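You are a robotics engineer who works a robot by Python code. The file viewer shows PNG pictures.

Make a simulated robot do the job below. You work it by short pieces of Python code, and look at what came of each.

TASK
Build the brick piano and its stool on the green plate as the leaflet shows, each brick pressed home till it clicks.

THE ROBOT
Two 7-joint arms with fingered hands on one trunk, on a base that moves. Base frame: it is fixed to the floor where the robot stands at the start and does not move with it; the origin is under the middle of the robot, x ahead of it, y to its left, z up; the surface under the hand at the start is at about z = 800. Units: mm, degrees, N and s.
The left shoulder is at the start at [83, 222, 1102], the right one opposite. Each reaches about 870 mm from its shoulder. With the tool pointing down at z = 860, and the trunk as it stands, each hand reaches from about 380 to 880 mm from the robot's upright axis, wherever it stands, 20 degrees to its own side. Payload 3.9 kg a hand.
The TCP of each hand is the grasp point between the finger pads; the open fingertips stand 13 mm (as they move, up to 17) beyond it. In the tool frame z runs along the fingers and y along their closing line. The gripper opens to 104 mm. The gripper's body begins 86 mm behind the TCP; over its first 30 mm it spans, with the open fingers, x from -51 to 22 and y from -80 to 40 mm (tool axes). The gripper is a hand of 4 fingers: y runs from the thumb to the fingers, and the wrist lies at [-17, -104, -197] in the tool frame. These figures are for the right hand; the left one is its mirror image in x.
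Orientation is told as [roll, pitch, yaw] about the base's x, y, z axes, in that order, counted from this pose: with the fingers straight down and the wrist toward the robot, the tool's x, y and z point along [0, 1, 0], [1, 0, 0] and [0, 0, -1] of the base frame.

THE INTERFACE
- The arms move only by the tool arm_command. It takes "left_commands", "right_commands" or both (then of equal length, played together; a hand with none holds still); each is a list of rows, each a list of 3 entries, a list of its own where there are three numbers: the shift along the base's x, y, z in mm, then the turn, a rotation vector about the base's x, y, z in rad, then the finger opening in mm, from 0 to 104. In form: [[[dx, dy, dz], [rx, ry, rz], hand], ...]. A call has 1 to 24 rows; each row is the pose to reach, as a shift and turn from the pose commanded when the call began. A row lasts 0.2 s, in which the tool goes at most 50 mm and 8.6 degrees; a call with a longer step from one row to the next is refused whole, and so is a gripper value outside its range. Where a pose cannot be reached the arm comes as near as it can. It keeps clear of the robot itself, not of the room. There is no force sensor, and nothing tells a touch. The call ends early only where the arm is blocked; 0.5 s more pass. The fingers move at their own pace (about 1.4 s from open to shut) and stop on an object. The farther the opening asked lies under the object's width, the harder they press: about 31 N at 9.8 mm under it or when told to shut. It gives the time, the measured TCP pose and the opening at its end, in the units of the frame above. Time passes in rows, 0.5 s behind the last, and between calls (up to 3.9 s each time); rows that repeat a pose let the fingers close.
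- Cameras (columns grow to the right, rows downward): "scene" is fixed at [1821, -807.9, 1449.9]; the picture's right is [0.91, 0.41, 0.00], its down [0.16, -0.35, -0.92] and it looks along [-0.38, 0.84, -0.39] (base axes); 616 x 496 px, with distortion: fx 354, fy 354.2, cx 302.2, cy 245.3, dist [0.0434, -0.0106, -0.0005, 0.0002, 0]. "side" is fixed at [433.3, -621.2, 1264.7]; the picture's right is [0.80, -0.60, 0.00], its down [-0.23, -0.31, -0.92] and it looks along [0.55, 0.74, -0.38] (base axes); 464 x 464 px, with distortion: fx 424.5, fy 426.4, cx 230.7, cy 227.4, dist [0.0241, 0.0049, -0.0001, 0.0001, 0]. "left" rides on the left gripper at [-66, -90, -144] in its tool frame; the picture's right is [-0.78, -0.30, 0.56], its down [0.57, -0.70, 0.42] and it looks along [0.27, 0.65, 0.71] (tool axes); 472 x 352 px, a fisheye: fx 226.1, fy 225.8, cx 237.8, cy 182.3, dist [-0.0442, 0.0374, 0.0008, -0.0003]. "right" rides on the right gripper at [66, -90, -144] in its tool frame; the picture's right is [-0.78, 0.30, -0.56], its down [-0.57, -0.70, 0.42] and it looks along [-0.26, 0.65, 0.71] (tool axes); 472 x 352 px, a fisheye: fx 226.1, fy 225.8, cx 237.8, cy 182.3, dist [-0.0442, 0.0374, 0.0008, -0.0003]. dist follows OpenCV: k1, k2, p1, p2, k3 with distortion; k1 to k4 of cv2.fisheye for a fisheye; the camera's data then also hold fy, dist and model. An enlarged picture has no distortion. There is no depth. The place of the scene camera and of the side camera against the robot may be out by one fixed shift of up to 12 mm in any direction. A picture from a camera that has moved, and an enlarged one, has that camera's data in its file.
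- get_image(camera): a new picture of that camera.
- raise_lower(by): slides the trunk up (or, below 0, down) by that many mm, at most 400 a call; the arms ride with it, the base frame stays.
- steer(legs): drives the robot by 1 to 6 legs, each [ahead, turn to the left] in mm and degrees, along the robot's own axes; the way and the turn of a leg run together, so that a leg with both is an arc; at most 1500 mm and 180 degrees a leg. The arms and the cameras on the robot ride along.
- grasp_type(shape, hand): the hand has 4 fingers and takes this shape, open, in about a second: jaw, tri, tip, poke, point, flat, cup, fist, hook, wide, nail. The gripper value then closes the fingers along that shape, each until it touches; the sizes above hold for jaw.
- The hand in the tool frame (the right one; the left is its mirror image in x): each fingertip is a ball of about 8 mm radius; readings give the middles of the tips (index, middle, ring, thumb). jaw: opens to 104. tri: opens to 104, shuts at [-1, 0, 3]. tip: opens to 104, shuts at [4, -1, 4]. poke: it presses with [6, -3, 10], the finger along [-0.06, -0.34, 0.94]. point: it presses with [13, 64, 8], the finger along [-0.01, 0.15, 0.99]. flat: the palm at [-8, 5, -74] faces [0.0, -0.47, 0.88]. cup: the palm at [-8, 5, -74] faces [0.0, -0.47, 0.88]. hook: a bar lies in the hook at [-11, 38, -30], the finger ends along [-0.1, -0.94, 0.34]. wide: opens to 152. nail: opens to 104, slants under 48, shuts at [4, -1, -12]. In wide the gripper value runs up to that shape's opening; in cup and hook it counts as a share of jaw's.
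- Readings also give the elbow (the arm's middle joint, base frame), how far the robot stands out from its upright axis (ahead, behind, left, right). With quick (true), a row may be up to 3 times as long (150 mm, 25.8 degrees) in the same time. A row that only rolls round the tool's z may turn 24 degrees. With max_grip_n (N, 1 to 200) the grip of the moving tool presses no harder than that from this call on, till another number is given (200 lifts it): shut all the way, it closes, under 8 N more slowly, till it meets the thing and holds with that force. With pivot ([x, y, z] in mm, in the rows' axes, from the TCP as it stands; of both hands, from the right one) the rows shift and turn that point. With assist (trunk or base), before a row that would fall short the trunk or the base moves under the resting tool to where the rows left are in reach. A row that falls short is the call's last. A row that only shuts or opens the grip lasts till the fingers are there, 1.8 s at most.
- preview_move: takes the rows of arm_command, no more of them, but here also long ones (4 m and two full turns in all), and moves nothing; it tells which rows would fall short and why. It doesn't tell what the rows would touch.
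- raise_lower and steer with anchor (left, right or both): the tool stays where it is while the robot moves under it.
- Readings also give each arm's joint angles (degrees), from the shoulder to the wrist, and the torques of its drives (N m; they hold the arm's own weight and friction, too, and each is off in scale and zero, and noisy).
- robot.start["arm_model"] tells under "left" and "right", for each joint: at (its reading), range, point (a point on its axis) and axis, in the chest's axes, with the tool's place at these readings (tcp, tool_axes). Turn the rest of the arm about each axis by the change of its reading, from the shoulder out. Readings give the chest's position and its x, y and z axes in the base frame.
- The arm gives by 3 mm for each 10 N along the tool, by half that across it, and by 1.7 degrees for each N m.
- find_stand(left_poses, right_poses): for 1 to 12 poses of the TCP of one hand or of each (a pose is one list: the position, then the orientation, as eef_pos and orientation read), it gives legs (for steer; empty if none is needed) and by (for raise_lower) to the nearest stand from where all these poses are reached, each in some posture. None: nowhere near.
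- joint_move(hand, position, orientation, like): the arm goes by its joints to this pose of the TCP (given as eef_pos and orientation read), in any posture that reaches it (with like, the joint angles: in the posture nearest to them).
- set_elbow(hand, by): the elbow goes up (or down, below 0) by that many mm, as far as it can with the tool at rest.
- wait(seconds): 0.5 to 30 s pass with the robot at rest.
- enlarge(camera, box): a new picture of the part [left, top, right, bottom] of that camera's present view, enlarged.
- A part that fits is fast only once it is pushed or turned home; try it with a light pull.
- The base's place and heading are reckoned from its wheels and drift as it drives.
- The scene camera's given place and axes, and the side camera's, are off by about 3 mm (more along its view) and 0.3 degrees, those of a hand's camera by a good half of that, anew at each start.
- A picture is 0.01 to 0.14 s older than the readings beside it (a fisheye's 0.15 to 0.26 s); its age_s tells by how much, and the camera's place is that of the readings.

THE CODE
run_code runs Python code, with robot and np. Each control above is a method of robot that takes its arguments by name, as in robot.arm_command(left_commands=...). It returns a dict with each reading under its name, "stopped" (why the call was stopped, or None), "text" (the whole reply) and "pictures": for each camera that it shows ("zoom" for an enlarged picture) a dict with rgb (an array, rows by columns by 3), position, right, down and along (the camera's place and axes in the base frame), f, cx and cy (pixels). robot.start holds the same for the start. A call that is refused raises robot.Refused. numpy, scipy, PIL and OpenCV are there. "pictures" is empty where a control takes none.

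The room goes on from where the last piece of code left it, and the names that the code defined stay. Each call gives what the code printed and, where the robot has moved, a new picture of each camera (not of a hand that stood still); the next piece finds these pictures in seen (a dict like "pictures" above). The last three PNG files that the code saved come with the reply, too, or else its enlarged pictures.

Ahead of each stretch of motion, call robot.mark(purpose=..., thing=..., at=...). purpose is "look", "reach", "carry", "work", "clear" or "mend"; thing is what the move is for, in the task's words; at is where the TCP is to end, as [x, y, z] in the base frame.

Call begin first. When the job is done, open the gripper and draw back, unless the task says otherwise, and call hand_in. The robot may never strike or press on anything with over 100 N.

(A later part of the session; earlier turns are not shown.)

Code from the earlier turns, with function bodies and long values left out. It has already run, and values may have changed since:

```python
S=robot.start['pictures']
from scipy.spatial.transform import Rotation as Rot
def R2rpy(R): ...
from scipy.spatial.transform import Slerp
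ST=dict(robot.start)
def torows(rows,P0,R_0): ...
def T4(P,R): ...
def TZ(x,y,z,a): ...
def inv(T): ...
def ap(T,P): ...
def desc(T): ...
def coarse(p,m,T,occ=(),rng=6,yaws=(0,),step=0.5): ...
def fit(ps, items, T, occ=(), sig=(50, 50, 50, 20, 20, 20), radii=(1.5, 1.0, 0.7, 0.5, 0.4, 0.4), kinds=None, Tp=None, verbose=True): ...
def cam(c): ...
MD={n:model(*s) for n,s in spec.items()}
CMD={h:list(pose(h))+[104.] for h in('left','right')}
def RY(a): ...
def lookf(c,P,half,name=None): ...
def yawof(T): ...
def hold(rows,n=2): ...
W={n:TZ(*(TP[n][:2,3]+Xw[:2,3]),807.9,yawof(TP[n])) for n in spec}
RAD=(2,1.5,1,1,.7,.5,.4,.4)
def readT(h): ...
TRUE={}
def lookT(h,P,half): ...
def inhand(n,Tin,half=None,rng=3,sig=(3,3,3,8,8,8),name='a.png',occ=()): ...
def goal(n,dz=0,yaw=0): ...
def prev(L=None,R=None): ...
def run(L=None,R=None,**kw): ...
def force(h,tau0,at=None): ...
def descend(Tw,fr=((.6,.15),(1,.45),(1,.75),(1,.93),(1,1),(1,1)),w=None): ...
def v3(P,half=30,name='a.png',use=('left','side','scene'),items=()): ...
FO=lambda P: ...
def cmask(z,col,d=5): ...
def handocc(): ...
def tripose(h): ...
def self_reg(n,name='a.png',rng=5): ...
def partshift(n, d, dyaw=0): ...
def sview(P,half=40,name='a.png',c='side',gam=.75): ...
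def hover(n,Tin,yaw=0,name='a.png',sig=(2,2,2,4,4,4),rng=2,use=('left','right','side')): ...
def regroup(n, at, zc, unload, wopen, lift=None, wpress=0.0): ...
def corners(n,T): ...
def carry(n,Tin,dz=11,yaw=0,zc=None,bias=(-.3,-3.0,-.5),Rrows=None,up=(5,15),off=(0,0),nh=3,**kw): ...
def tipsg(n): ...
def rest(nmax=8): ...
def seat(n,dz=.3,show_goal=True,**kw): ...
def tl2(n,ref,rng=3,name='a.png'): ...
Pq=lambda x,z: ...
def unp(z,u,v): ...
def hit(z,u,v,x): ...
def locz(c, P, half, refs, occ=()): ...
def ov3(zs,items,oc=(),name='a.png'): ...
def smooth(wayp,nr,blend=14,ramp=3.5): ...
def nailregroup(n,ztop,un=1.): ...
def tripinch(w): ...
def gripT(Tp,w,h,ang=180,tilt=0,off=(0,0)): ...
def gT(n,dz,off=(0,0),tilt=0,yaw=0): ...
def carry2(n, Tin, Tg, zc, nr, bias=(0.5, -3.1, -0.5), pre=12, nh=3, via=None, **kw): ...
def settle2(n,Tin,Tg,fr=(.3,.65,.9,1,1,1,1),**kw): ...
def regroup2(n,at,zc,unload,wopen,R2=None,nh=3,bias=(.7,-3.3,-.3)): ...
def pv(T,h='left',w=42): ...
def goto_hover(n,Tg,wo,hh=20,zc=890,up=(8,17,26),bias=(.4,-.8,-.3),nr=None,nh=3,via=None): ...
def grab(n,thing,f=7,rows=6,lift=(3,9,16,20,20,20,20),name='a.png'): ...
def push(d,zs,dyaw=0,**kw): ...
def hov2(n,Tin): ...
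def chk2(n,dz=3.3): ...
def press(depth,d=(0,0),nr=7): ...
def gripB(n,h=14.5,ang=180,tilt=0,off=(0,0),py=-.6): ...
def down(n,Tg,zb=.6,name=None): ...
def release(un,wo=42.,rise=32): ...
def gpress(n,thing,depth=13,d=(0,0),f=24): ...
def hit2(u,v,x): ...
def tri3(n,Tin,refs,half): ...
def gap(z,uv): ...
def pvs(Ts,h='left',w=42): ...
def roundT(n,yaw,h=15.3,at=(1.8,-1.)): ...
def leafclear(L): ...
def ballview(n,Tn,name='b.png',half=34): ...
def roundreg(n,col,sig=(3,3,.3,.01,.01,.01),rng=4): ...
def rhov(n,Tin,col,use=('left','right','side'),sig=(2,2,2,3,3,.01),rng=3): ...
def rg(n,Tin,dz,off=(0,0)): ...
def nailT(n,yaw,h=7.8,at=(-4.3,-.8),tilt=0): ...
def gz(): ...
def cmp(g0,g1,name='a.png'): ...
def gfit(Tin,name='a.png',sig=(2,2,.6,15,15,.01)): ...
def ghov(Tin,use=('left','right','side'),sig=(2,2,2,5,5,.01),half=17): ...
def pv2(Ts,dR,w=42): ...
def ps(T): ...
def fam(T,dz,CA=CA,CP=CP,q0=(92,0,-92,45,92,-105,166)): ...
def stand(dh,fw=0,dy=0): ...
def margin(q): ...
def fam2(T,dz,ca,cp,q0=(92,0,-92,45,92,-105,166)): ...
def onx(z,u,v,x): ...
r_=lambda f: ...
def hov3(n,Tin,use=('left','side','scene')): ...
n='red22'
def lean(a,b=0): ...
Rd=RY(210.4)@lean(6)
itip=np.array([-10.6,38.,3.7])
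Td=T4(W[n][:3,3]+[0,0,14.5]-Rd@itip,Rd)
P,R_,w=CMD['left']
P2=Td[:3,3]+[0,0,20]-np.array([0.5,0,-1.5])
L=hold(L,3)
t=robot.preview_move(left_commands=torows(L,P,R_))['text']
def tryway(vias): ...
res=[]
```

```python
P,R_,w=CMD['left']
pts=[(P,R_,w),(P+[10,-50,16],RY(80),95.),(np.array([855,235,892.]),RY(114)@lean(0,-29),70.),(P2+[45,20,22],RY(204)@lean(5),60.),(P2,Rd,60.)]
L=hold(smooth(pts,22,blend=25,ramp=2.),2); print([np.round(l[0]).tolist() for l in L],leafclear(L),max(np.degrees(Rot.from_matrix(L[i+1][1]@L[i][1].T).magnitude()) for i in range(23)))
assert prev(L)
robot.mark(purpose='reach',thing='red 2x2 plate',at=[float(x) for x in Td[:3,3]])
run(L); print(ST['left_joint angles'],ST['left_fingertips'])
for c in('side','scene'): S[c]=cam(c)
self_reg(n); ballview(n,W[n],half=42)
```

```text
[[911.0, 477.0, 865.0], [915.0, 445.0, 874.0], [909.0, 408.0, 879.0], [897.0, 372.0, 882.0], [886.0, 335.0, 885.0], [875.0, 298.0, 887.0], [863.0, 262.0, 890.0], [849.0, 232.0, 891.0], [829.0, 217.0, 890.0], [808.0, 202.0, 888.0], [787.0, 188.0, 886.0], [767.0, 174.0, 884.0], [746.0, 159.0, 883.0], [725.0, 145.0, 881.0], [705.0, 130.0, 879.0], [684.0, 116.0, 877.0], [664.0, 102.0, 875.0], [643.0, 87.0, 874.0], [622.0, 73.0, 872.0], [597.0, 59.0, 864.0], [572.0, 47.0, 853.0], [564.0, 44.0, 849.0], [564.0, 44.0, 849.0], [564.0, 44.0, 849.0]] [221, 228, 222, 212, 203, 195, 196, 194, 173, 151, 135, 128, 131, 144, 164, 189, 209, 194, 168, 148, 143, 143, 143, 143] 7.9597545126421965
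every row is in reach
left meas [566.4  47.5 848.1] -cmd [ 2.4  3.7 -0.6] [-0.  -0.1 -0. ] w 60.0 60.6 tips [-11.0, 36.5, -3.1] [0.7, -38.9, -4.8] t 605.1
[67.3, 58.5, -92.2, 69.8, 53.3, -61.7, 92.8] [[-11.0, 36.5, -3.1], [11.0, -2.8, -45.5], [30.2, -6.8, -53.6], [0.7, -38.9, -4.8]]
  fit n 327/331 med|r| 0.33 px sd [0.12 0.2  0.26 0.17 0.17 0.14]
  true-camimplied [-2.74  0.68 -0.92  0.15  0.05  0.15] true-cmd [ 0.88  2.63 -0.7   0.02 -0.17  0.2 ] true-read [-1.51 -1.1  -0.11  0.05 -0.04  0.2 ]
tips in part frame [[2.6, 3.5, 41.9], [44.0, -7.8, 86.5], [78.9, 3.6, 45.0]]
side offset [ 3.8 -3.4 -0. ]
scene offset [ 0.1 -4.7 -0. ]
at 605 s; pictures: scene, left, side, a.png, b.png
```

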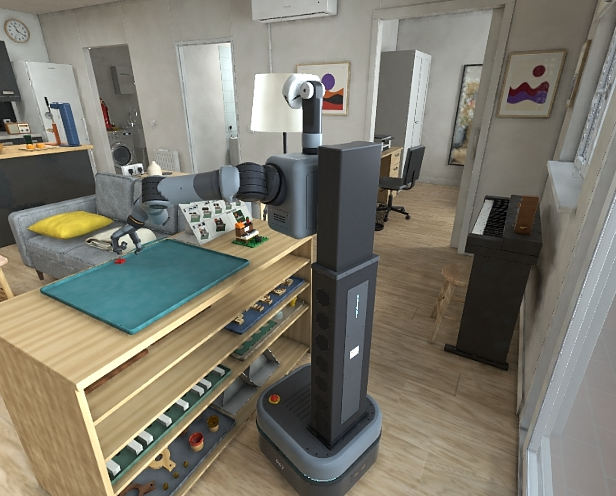

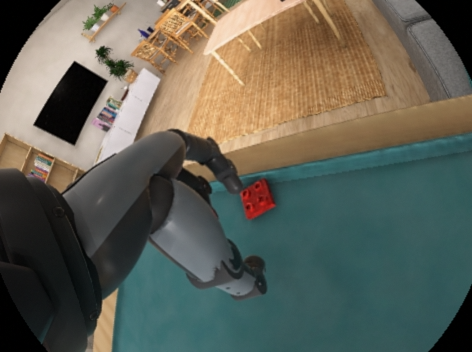

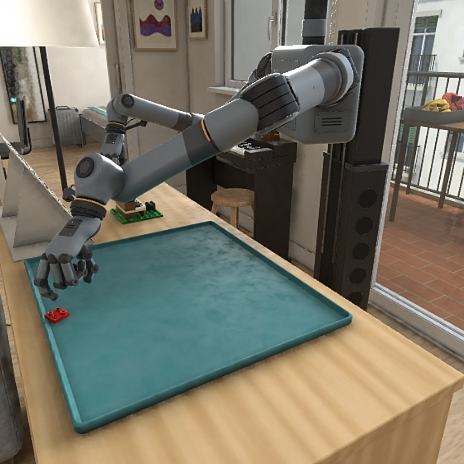

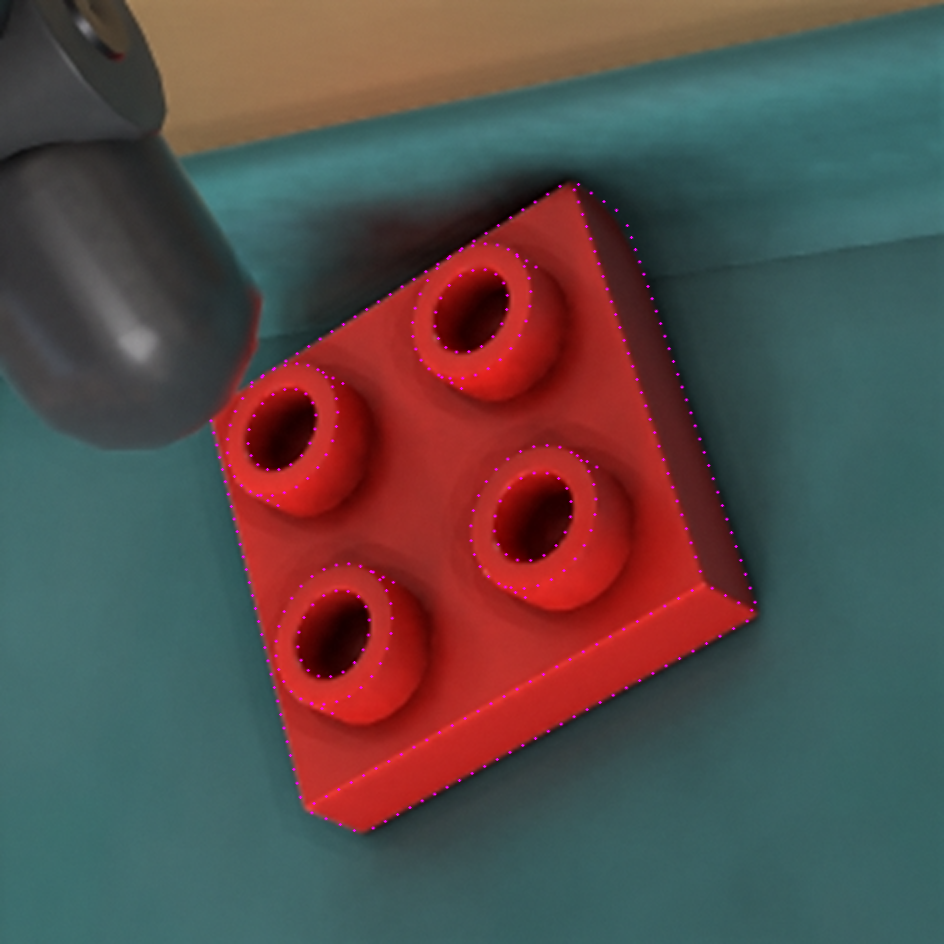

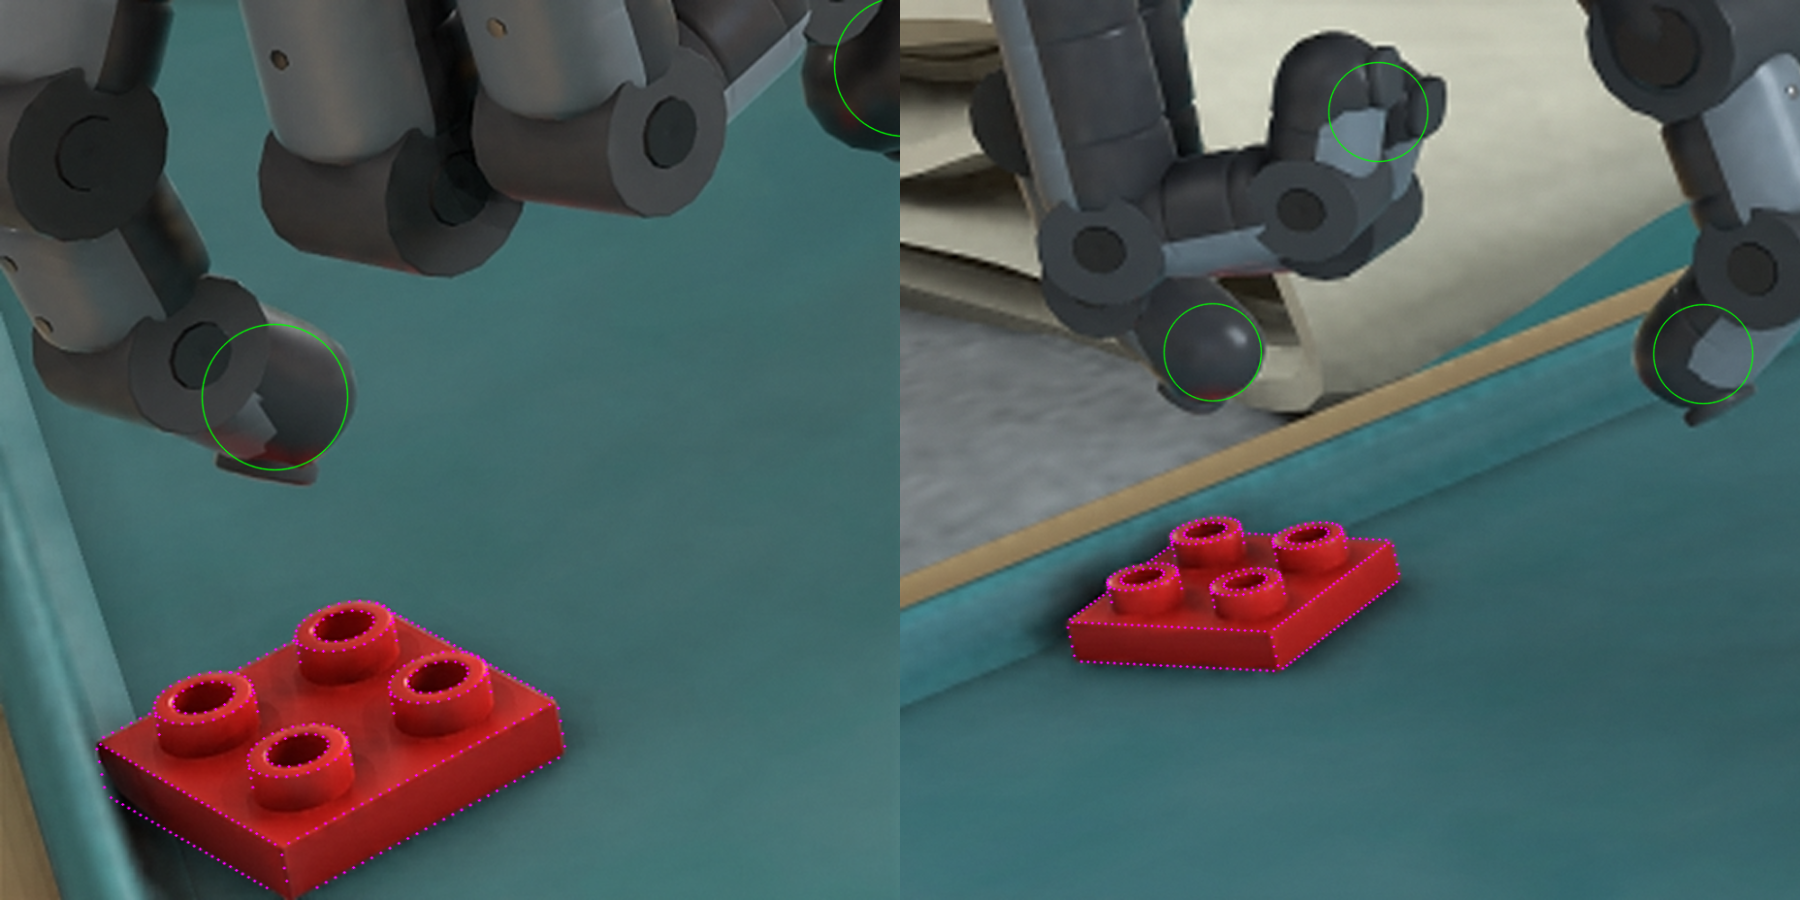

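```python
tip=ap(TRUE['left'],np.array(ST['left_fingertips'][0])); d=ap(W[n],[1.3,0,15.0])-tip; print(d.round(1))
P,R_,w=CMD['left']; tau0=np.array(ST['left_joint torques'])
run([(P+d*[a,a,b],R_,w) for a,b in ((.7,.15),(1,.5),(1,.8),(1,.95),(1,1),(1,1),(1,1))]); print(force('left',tau0))
for c in('side','scene'): S[c]=cam(c)
self_reg(n); zs=v3(W[n][:3,3]+[0,0,10],30,name='b.png')
```

```text
[  0.1  -3.7 -26.9]
left meas [565.9  42.6 822.1] -cmd [1.8 2.6 0.3] [-0.1  0.   0. ] w 60.0 60.5 tips [-11.0, 36.5, -3.1] [0.7, -38.9, -4.8] t 606.6
[1.5 0.6 0.9]
  fit n 260/262 med|r| 0.43 px sd [0.14 0.21 0.25 0.18 0.18 0.17]
  true-camimplied [-2.44 -0.52 -0.46  0.07  0.11  0.05] true-cmd [ 0.26  1.1  -0.71  0.04  0.07  0.1 ] true-read [-1.55 -1.46 -1.03  0.17  0.04  0.1 ]
tips in part frame [[0.2, -1.1, 15.1], [41.7, -12.6, 59.6], [76.4, -1.2, 18.0]]
at 607 s; pictures: scene, left, side, a.png, b.png
```

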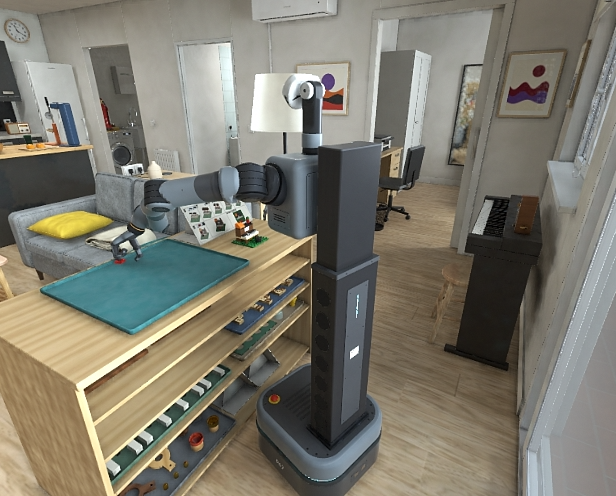

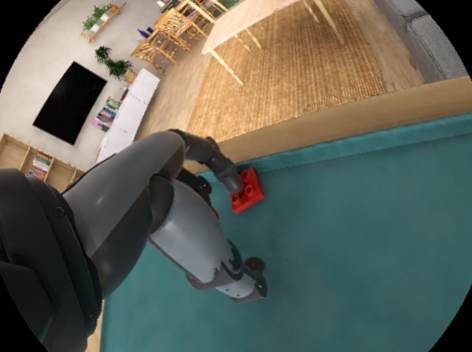

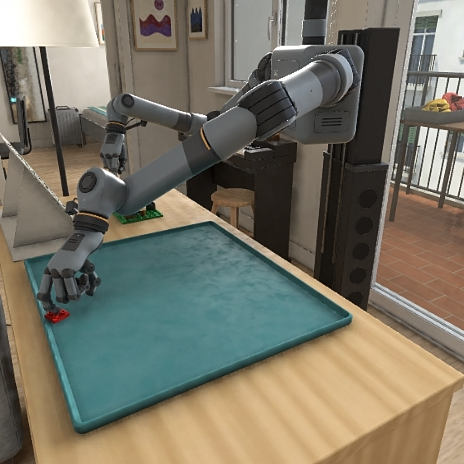

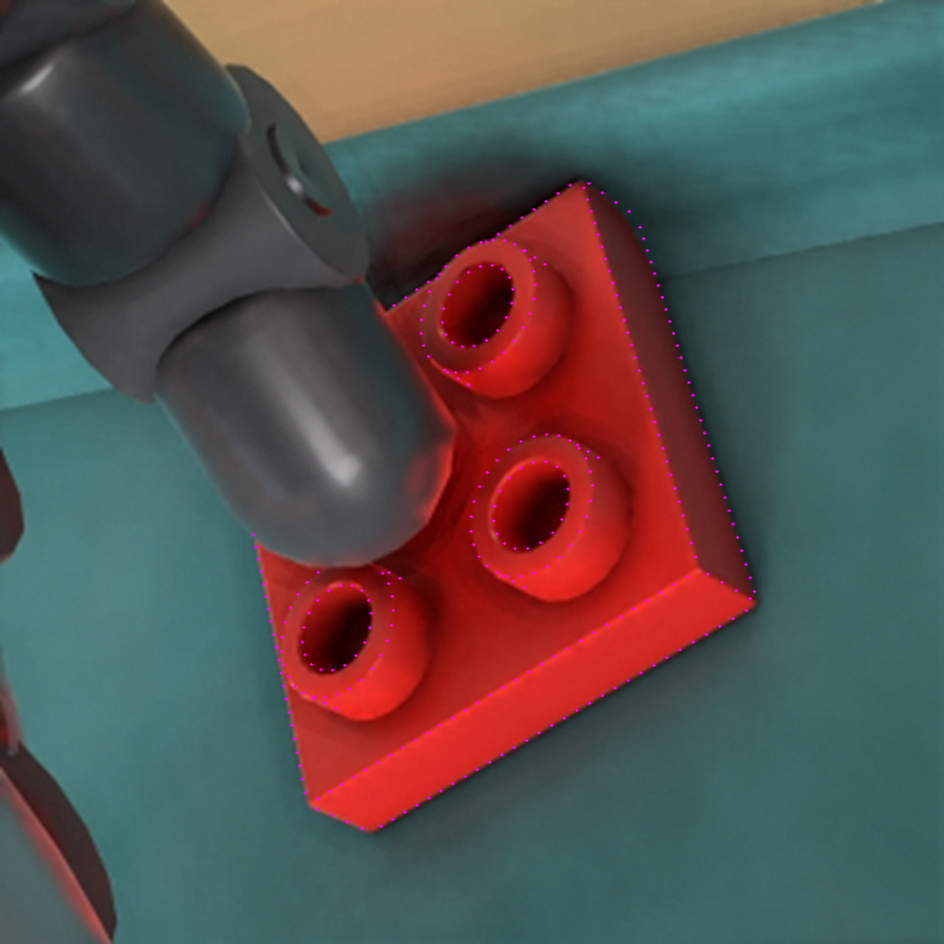

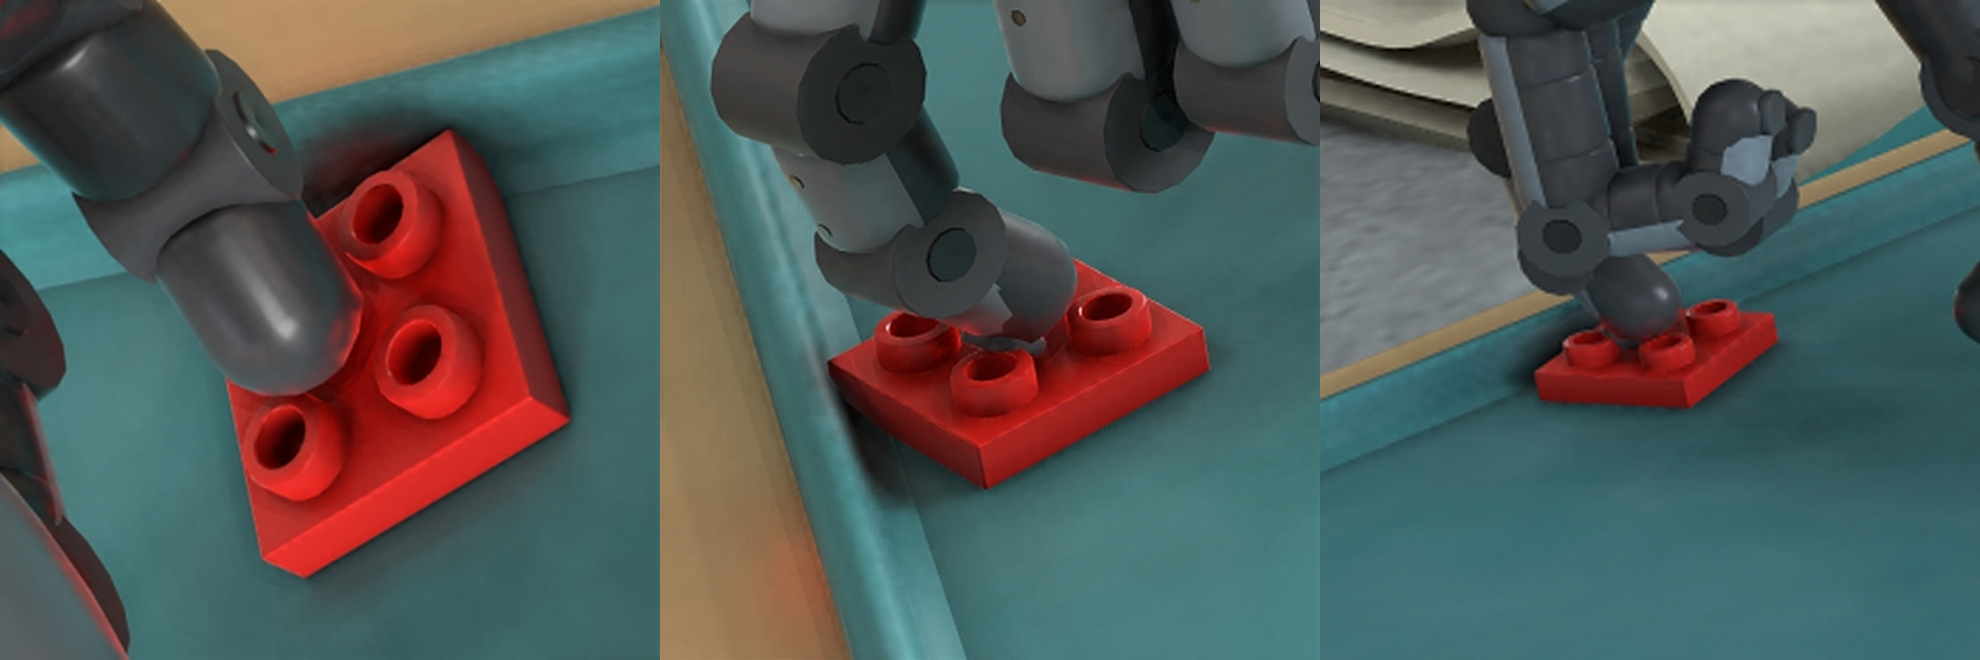

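```python
P,R_,w=CMD['left']; u=W[n][:3,0]; b=TRUE['left'][:3,3]-P
robot.mark(purpose='work',thing='red 2x2 plate',at=[float(x) for x in P+u*46])
run([(P+u*s+[0,0,-.2],R_,w) for s in (2,7,15,24,33,41,45,46)])
Wn=TZ(*(u*44.3),0)@W[n]
def nailP(Wn,h=8.2,at=(-4.9,-1.1),skew=8.5,ln=6,tx=-2.9):
    R=RY(yawof(Wn)+180+skew)@lean(ln,tx); return T4(Wn[:3,3]+[0,0,h]-R@np.array([at[0],at[1],-12.7]),R)
Tg=nailP(Wn); P,R_,w=CMD['left']; P2=Tg[:3,3]+[0,0,17]-np.array([.6,1.5,-1.3]); print(P,P2)
robot.mark(purpose='reach',thing='red 2x2 plate',at=[float(x) for x in Tg[:3,3]])
sl=Slerp([0,1],Rot.from_matrix([R_,Tg[:3,:3]])); s=lambda f,z,w_:(np.r_[(P+(P2-P)*f)[:2],z],sl(f).as_matrix(),w_)
L=[s(-.0,P[2]+4,60.),s(.05,P[2]+9,56.),s(.3,P[2]+9,44.),s(.65,P[2]+5,38.),s(.92,P2[2]+1.5,38.),s(1,P2[2],38.)]
L=hold(L,3); assert prev(L); run(L); print(ST['left_fingertips'])
for c in('side','scene'): S[c]=cam(c)
z=cmask(lookf('side',Wn[:3,3]+[0,0,5]+FO(Wn[:3,3]),40),'red',5)
TRUE['left']=TZ(-.5,1,0,0)@readT('left')
zs=v3(Wn[:3,3]+[0,0,10],42,name='b.png',items=[(MD[n],Wn)])
```

```text
left meas [608.5  58.6 820.5] -cmd [ 1.7  1.4 -1.1] [-0.2  0.3 -0.1] w 60.0 60.1 tips [-10.9, 36.8, -4.2] [0.7, -38.9, -4.8] t 608.4
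[606.76525629  57.19555377 821.57898978] [568.73534859  42.10061464 822.35328383]
every row is in reach
left meas [570.7  43.7 819.4] -cmd [ 2.   1.6 -3. ] [-0.1 -0.  -0.1] w 38.0 38.6 tips [-10.2, 25.8, -11.5] [-1.7, -28.0, -12.5] t 610.3
[[-10.2, 25.8, -11.5], [11.2, -3.7, -46.5], [30.2, -6.8, -53.6], [-1.7, -28.0, -12.5]]
at 610 s; pictures: scene, left, side, b.png
```

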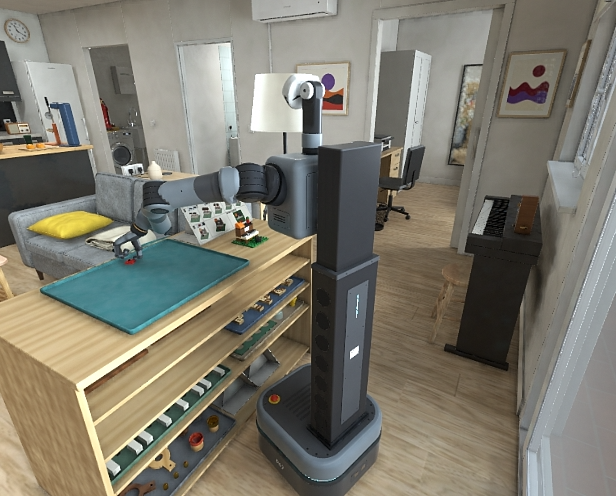

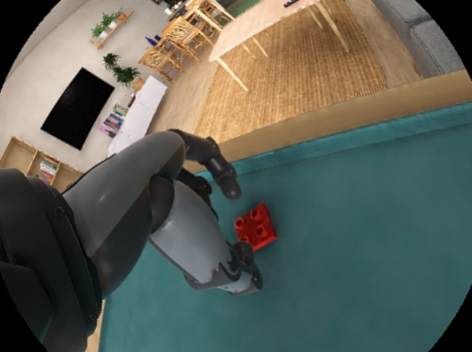

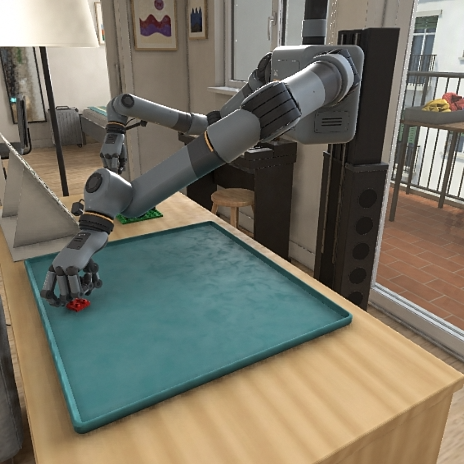

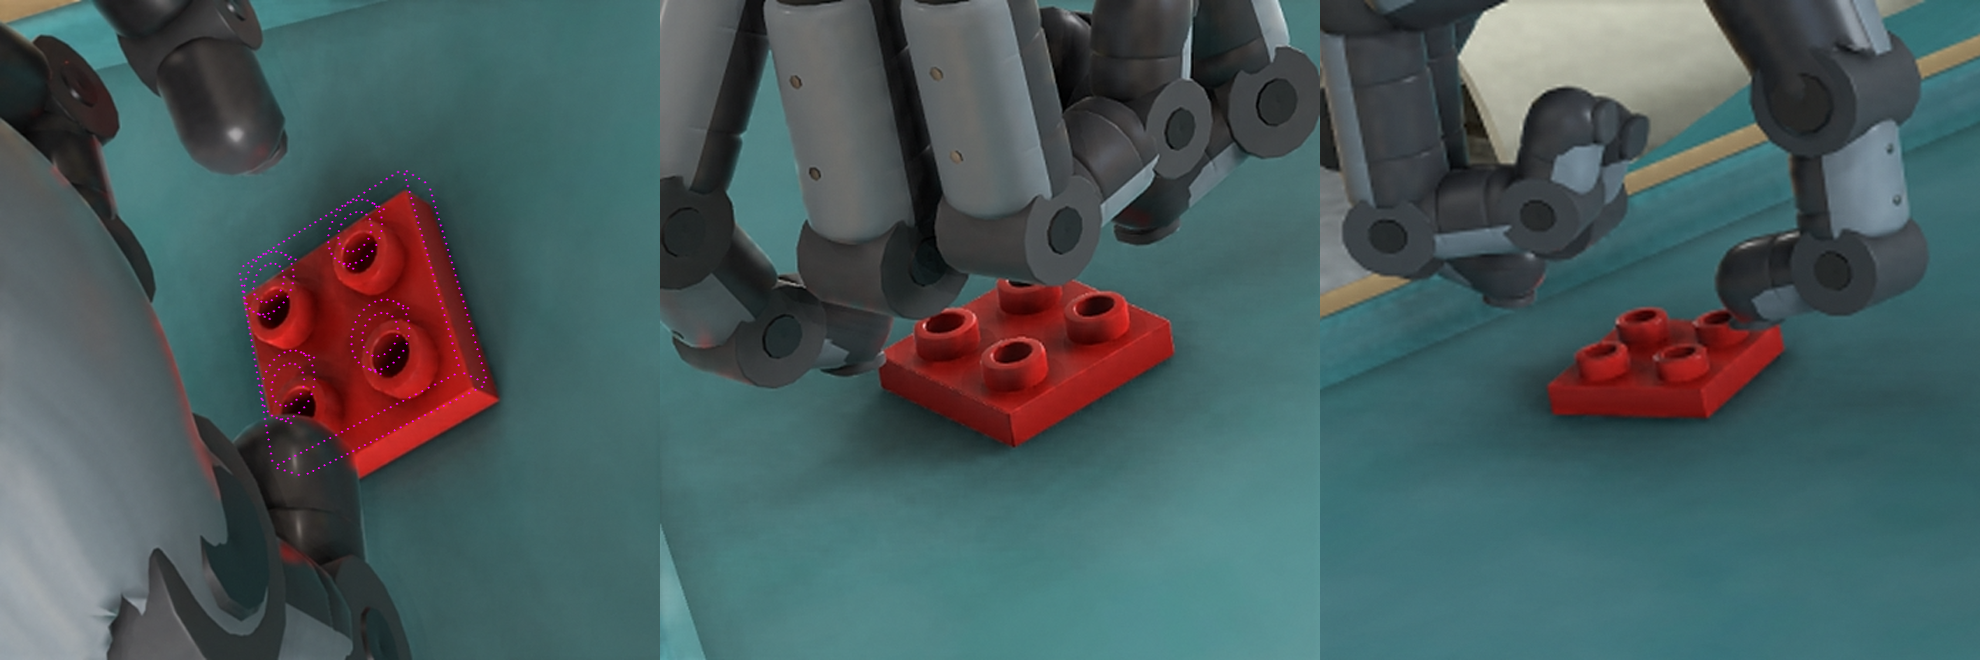

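```python
TRUE['left']=TZ(-.2,.2,-.5,0)@TRUE['left']; Tt=TRUE['left']; oc=[(handocc(),Tt)]
a=lookT('left',Wn[:3,3]+[0,0,4],36); T=coarse(a,MD[n],Wn,occ=oc,rng=5,yaws=(-6,-3,0,3,6)); T=fit(a,MD[n],T,occ=oc,sig=(9,9,.1,.1,.1,9),radii=RAD); print(desc(T))
W[n]=TZ(T[0,3],T[1,3],807.9,yawof(T)); self_reg(n); ballview(n,W[n],half=42)
print('part in tool',(inv(TRUE['left'])@W[n])[:3,3].round(1))
```

```text
fit n 240/247 med|r| 0.86 px sd [0.06 0.09 0.1  0.1  0.1  0.21]
[571.09  52.21 807.85  -0.    -0.04  25.03]
  fit n 244/249 med|r| 0.39 px sd [0.12 0.23 0.3  0.19 0.2  0.16]
  true-camimplied [-0.17  1.67 -0.7   0.06  0.18  0.01] true-cmd [ 2.62  2.75 -2.07 -0.06  0.09 -0.12] true-read [ 0.65  1.15  0.88  0.02  0.12 -0.03]
tips in part frame [[-29.0, 2.4, 24.1], [3.8, -12.5, 59.5], [25.4, -1.3, 23.2]]
side offset [ 1.6 -5.8 -0. ]
scene offset [ 3.7  0.5 -0. ]
part in tool [-7.7 -4.1 11.4]
at 610 s; pictures: a.png, b.png
```

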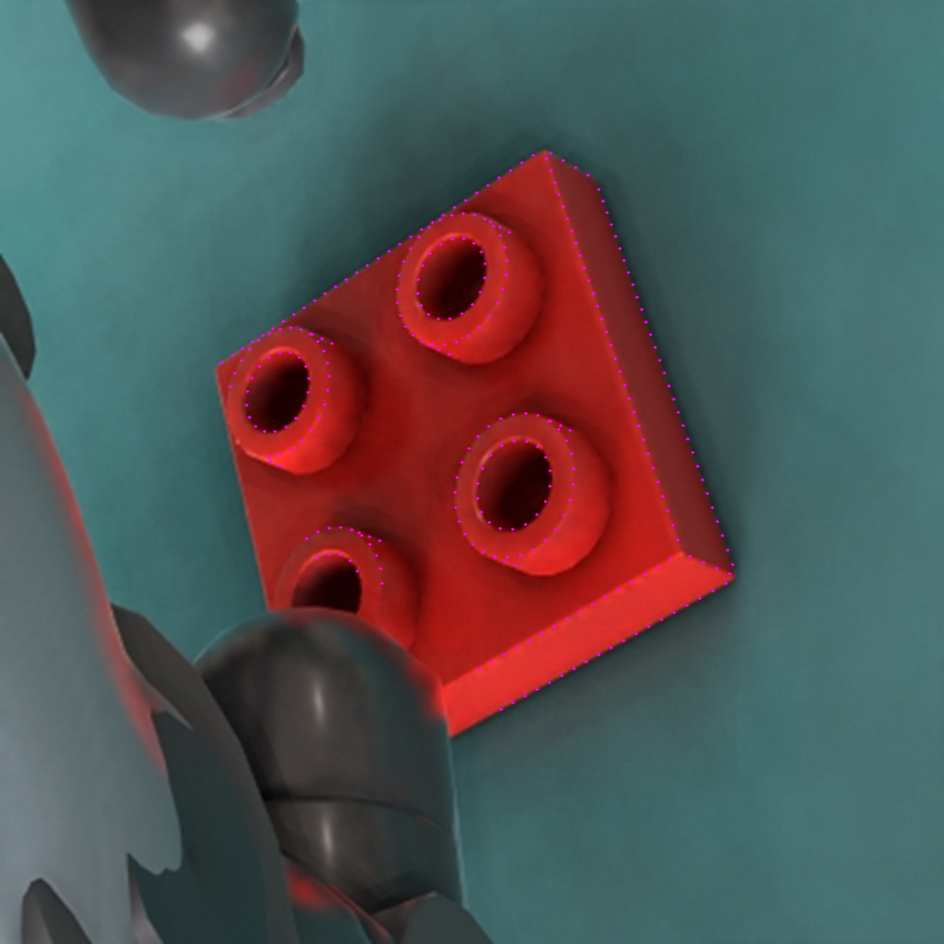

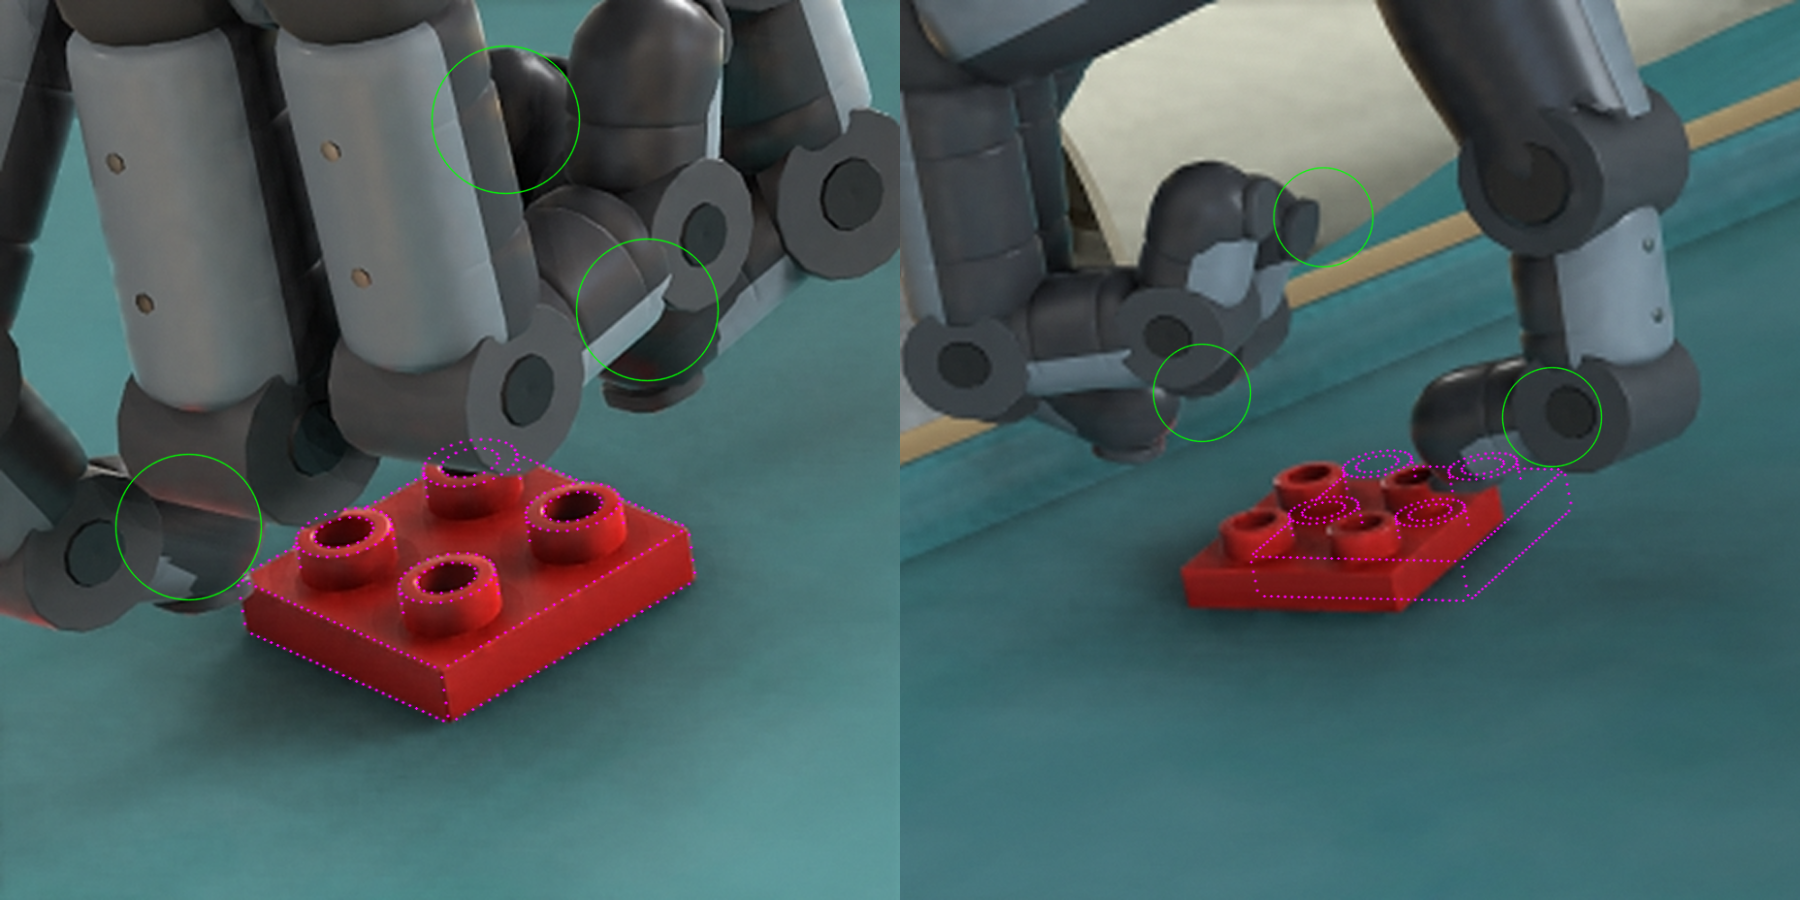

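```python
Tg=nailP(W[n],h=7.9,at=(-4.3,-1.1),tx=-2.2); tau0=np.array(ST['left_joint torques'])
L=descend(Tg,fr=((.7,.12),(1,.42),(1,.78),(1,.96),(1,1),(1,1),(1,1)))
assert prev(L); run(L); print(force('left',tau0))
for c in('side','scene'): S[c]=cam(c)
self_reg(n); print('part in tool',(inv(TRUE['left'])@W[n])[:3,3].round(1)); zs=v3(W[n][:3,3]+[0,0,8],36,name='b.png')
```

```text
step [  1.5   1.8 -16.6]
every row is in reach
left meas [572.4  44.8 806.5] -cmd [2.2 0.9 0.8] [-0.1  0.3  0.1] w 38.0 38.4 tips [-10.2, 25.8, -11.5] [-1.7, -28.0, -12.5] t 611.8
[-3.5  0.6 -2.7]
  fit n 198/201 med|r| 0.44 px sd [0.14 0.3  0.34 0.2  0.21 0.2 ]
  true-camimplied [-0.22  2.38  0.25  0.06  0.1  -0.07] true-cmd [ 2.05  2.52 -0.43 -0.17  0.18 -0.04] true-read [-0.11  1.63 -1.19 -0.07 -0.14 -0.12]
tips in part frame [[-28.1, 1.8, 8.8], [5.1, -11.1, 44.6], [26.4, 1.4, 8.5]]
part in tool [-5.2 -2.1 -3.2]
at 612 s; pictures: scene, left, side, a.png, b.png
```

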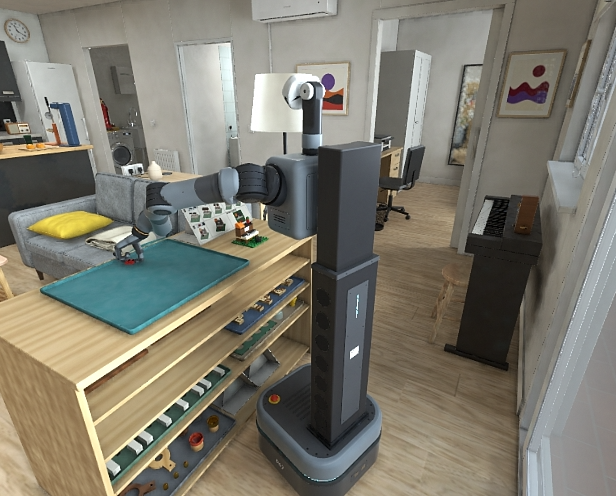

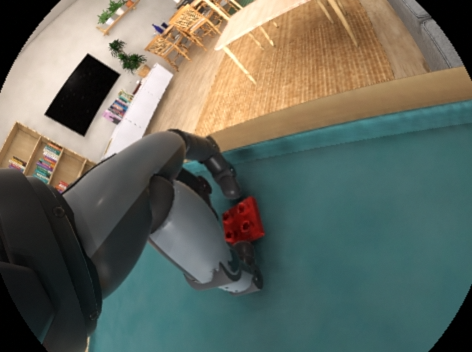

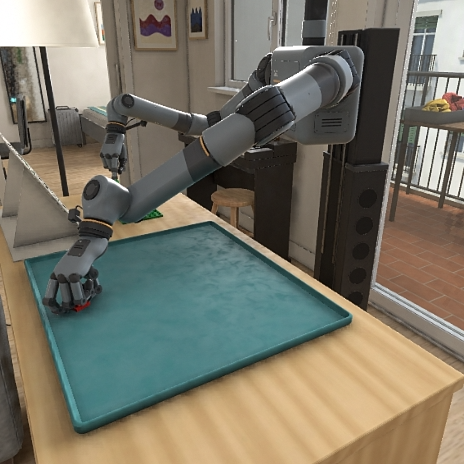

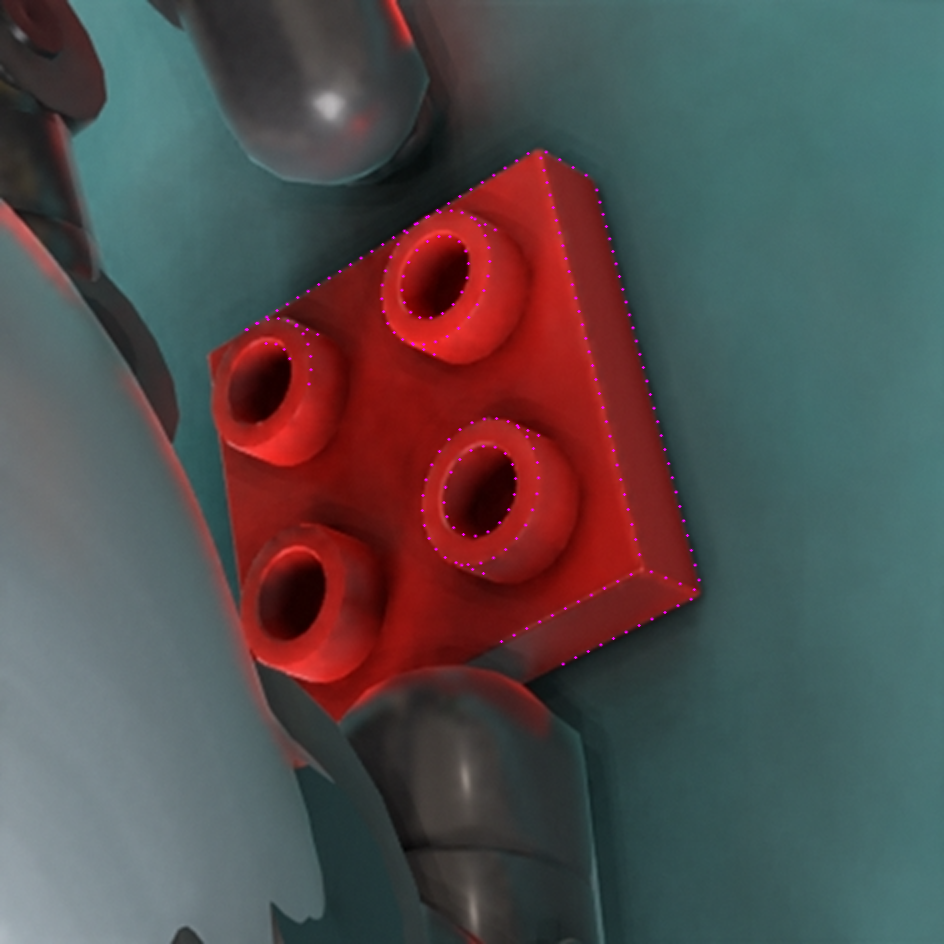

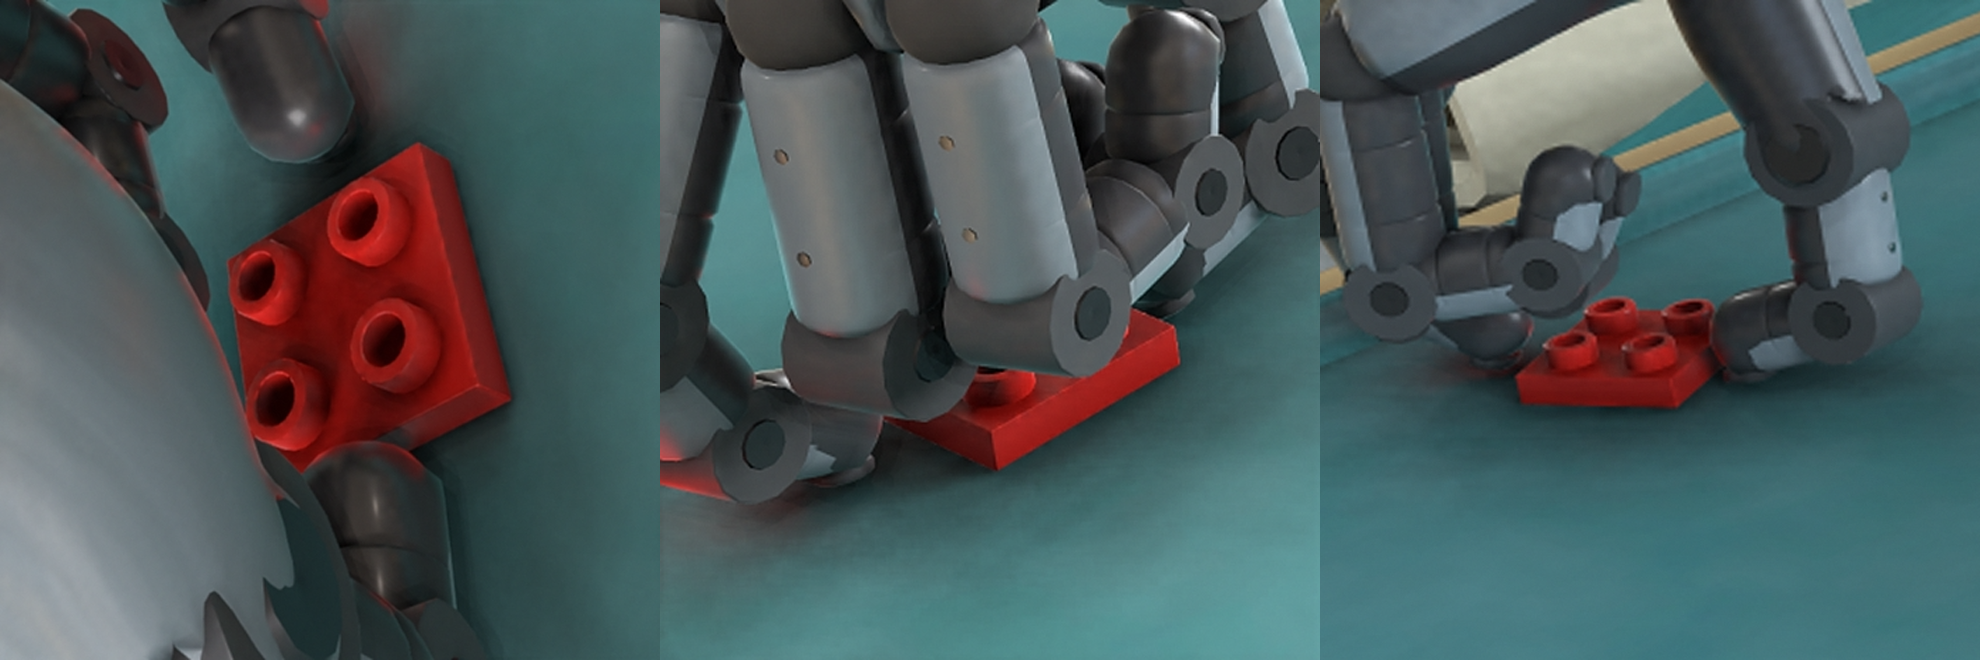

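```python
P,R_,w=CMD['left']; b=TRUE['left']@inv(readT('left')); P=P+[.3,0,-1.4]
run([(P,R_,w)]+[(P,R_,0.)]*7,max_grip_n=5); print(ST['left_fingertips'])
TRUE['left']=b@readT('left'); Tin=inhand(n,inv(TRUE['left'])@W[n],sig=(3,3,.6,4,4,8),name='b.png')
robot.mark(purpose='carry',thing='red 2x2 plate',at=[float(x) for x in goal(n,3)[:3,3]+[0,0,-4]])
run([(P+[0,0,z],R_,0.) for z in (2,6,12,17,17,17,17)]); print(ST['left_fingertips'])
for c in('side','scene'): S[c]=cam(c)
TRUE['left']=b@readT('left'); Tin=inhand(n,Tin,sig=(2,2,.8,6,6,8)); zs=v3((TRUE['left']@Tin)[:3,3]+[0,0,6],34,name='c.png')
```

```text
left meas [572.8  43.8 803.7] -cmd [ 2.3 -0.1 -0.6] [-0.1  0.2 -0.1] w 0.0 27.1 tips [-9.2, 19.0, -11.9] [-0.6, -22.6, -12.7] t 614.1
[[-9.2, 19.0, -11.9], [10.7, -3.0, -56.4], [30.2, -5.8, -61.8], [-0.6, -22.6, -12.7]]
  fit n 273/275 med|r| 0.50 px sd [0.11 0.27 0.27 0.25 0.26 0.17]
red22 [570.99  51.28 806.7   -0.34  -0.75  24.2 ] slip in tool axes [0.59 0.55 1.29 0.6  0.42 0.92] tips [[-20.7, 1.3, 7.7], [21.7, -0.5, 7.2]]
left meas [573.5  45.2 819.3] -cmd [ 3.   1.3 -2. ] [-0.2  0.1 -0.1] w 0.0 26.1 tips [-9.2, 19.0, -11.9] [0.0, -22.2, -12.7] t 615.6
[[-9.2, 19.0, -11.9], [10.7, -3.0, -56.4], [30.2, -5.8, -61.8], [0.0, -22.2, -12.7]]
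  fit n 277/279 med|r| 0.54 px sd [0.11 0.27 0.27 0.29 0.28 0.18]
red22 [571.61  52.06 820.03  -5.    -0.72  24.79] slip in tool axes [ 0.26  0.3   2.32 -0.69  4.52 -0.43] tips [[-20.4, 1.3, 10.0], [21.8, -1.6, 9.5]]
at 616 s; pictures: scene, left, side, b.png, a.png, c.png
```

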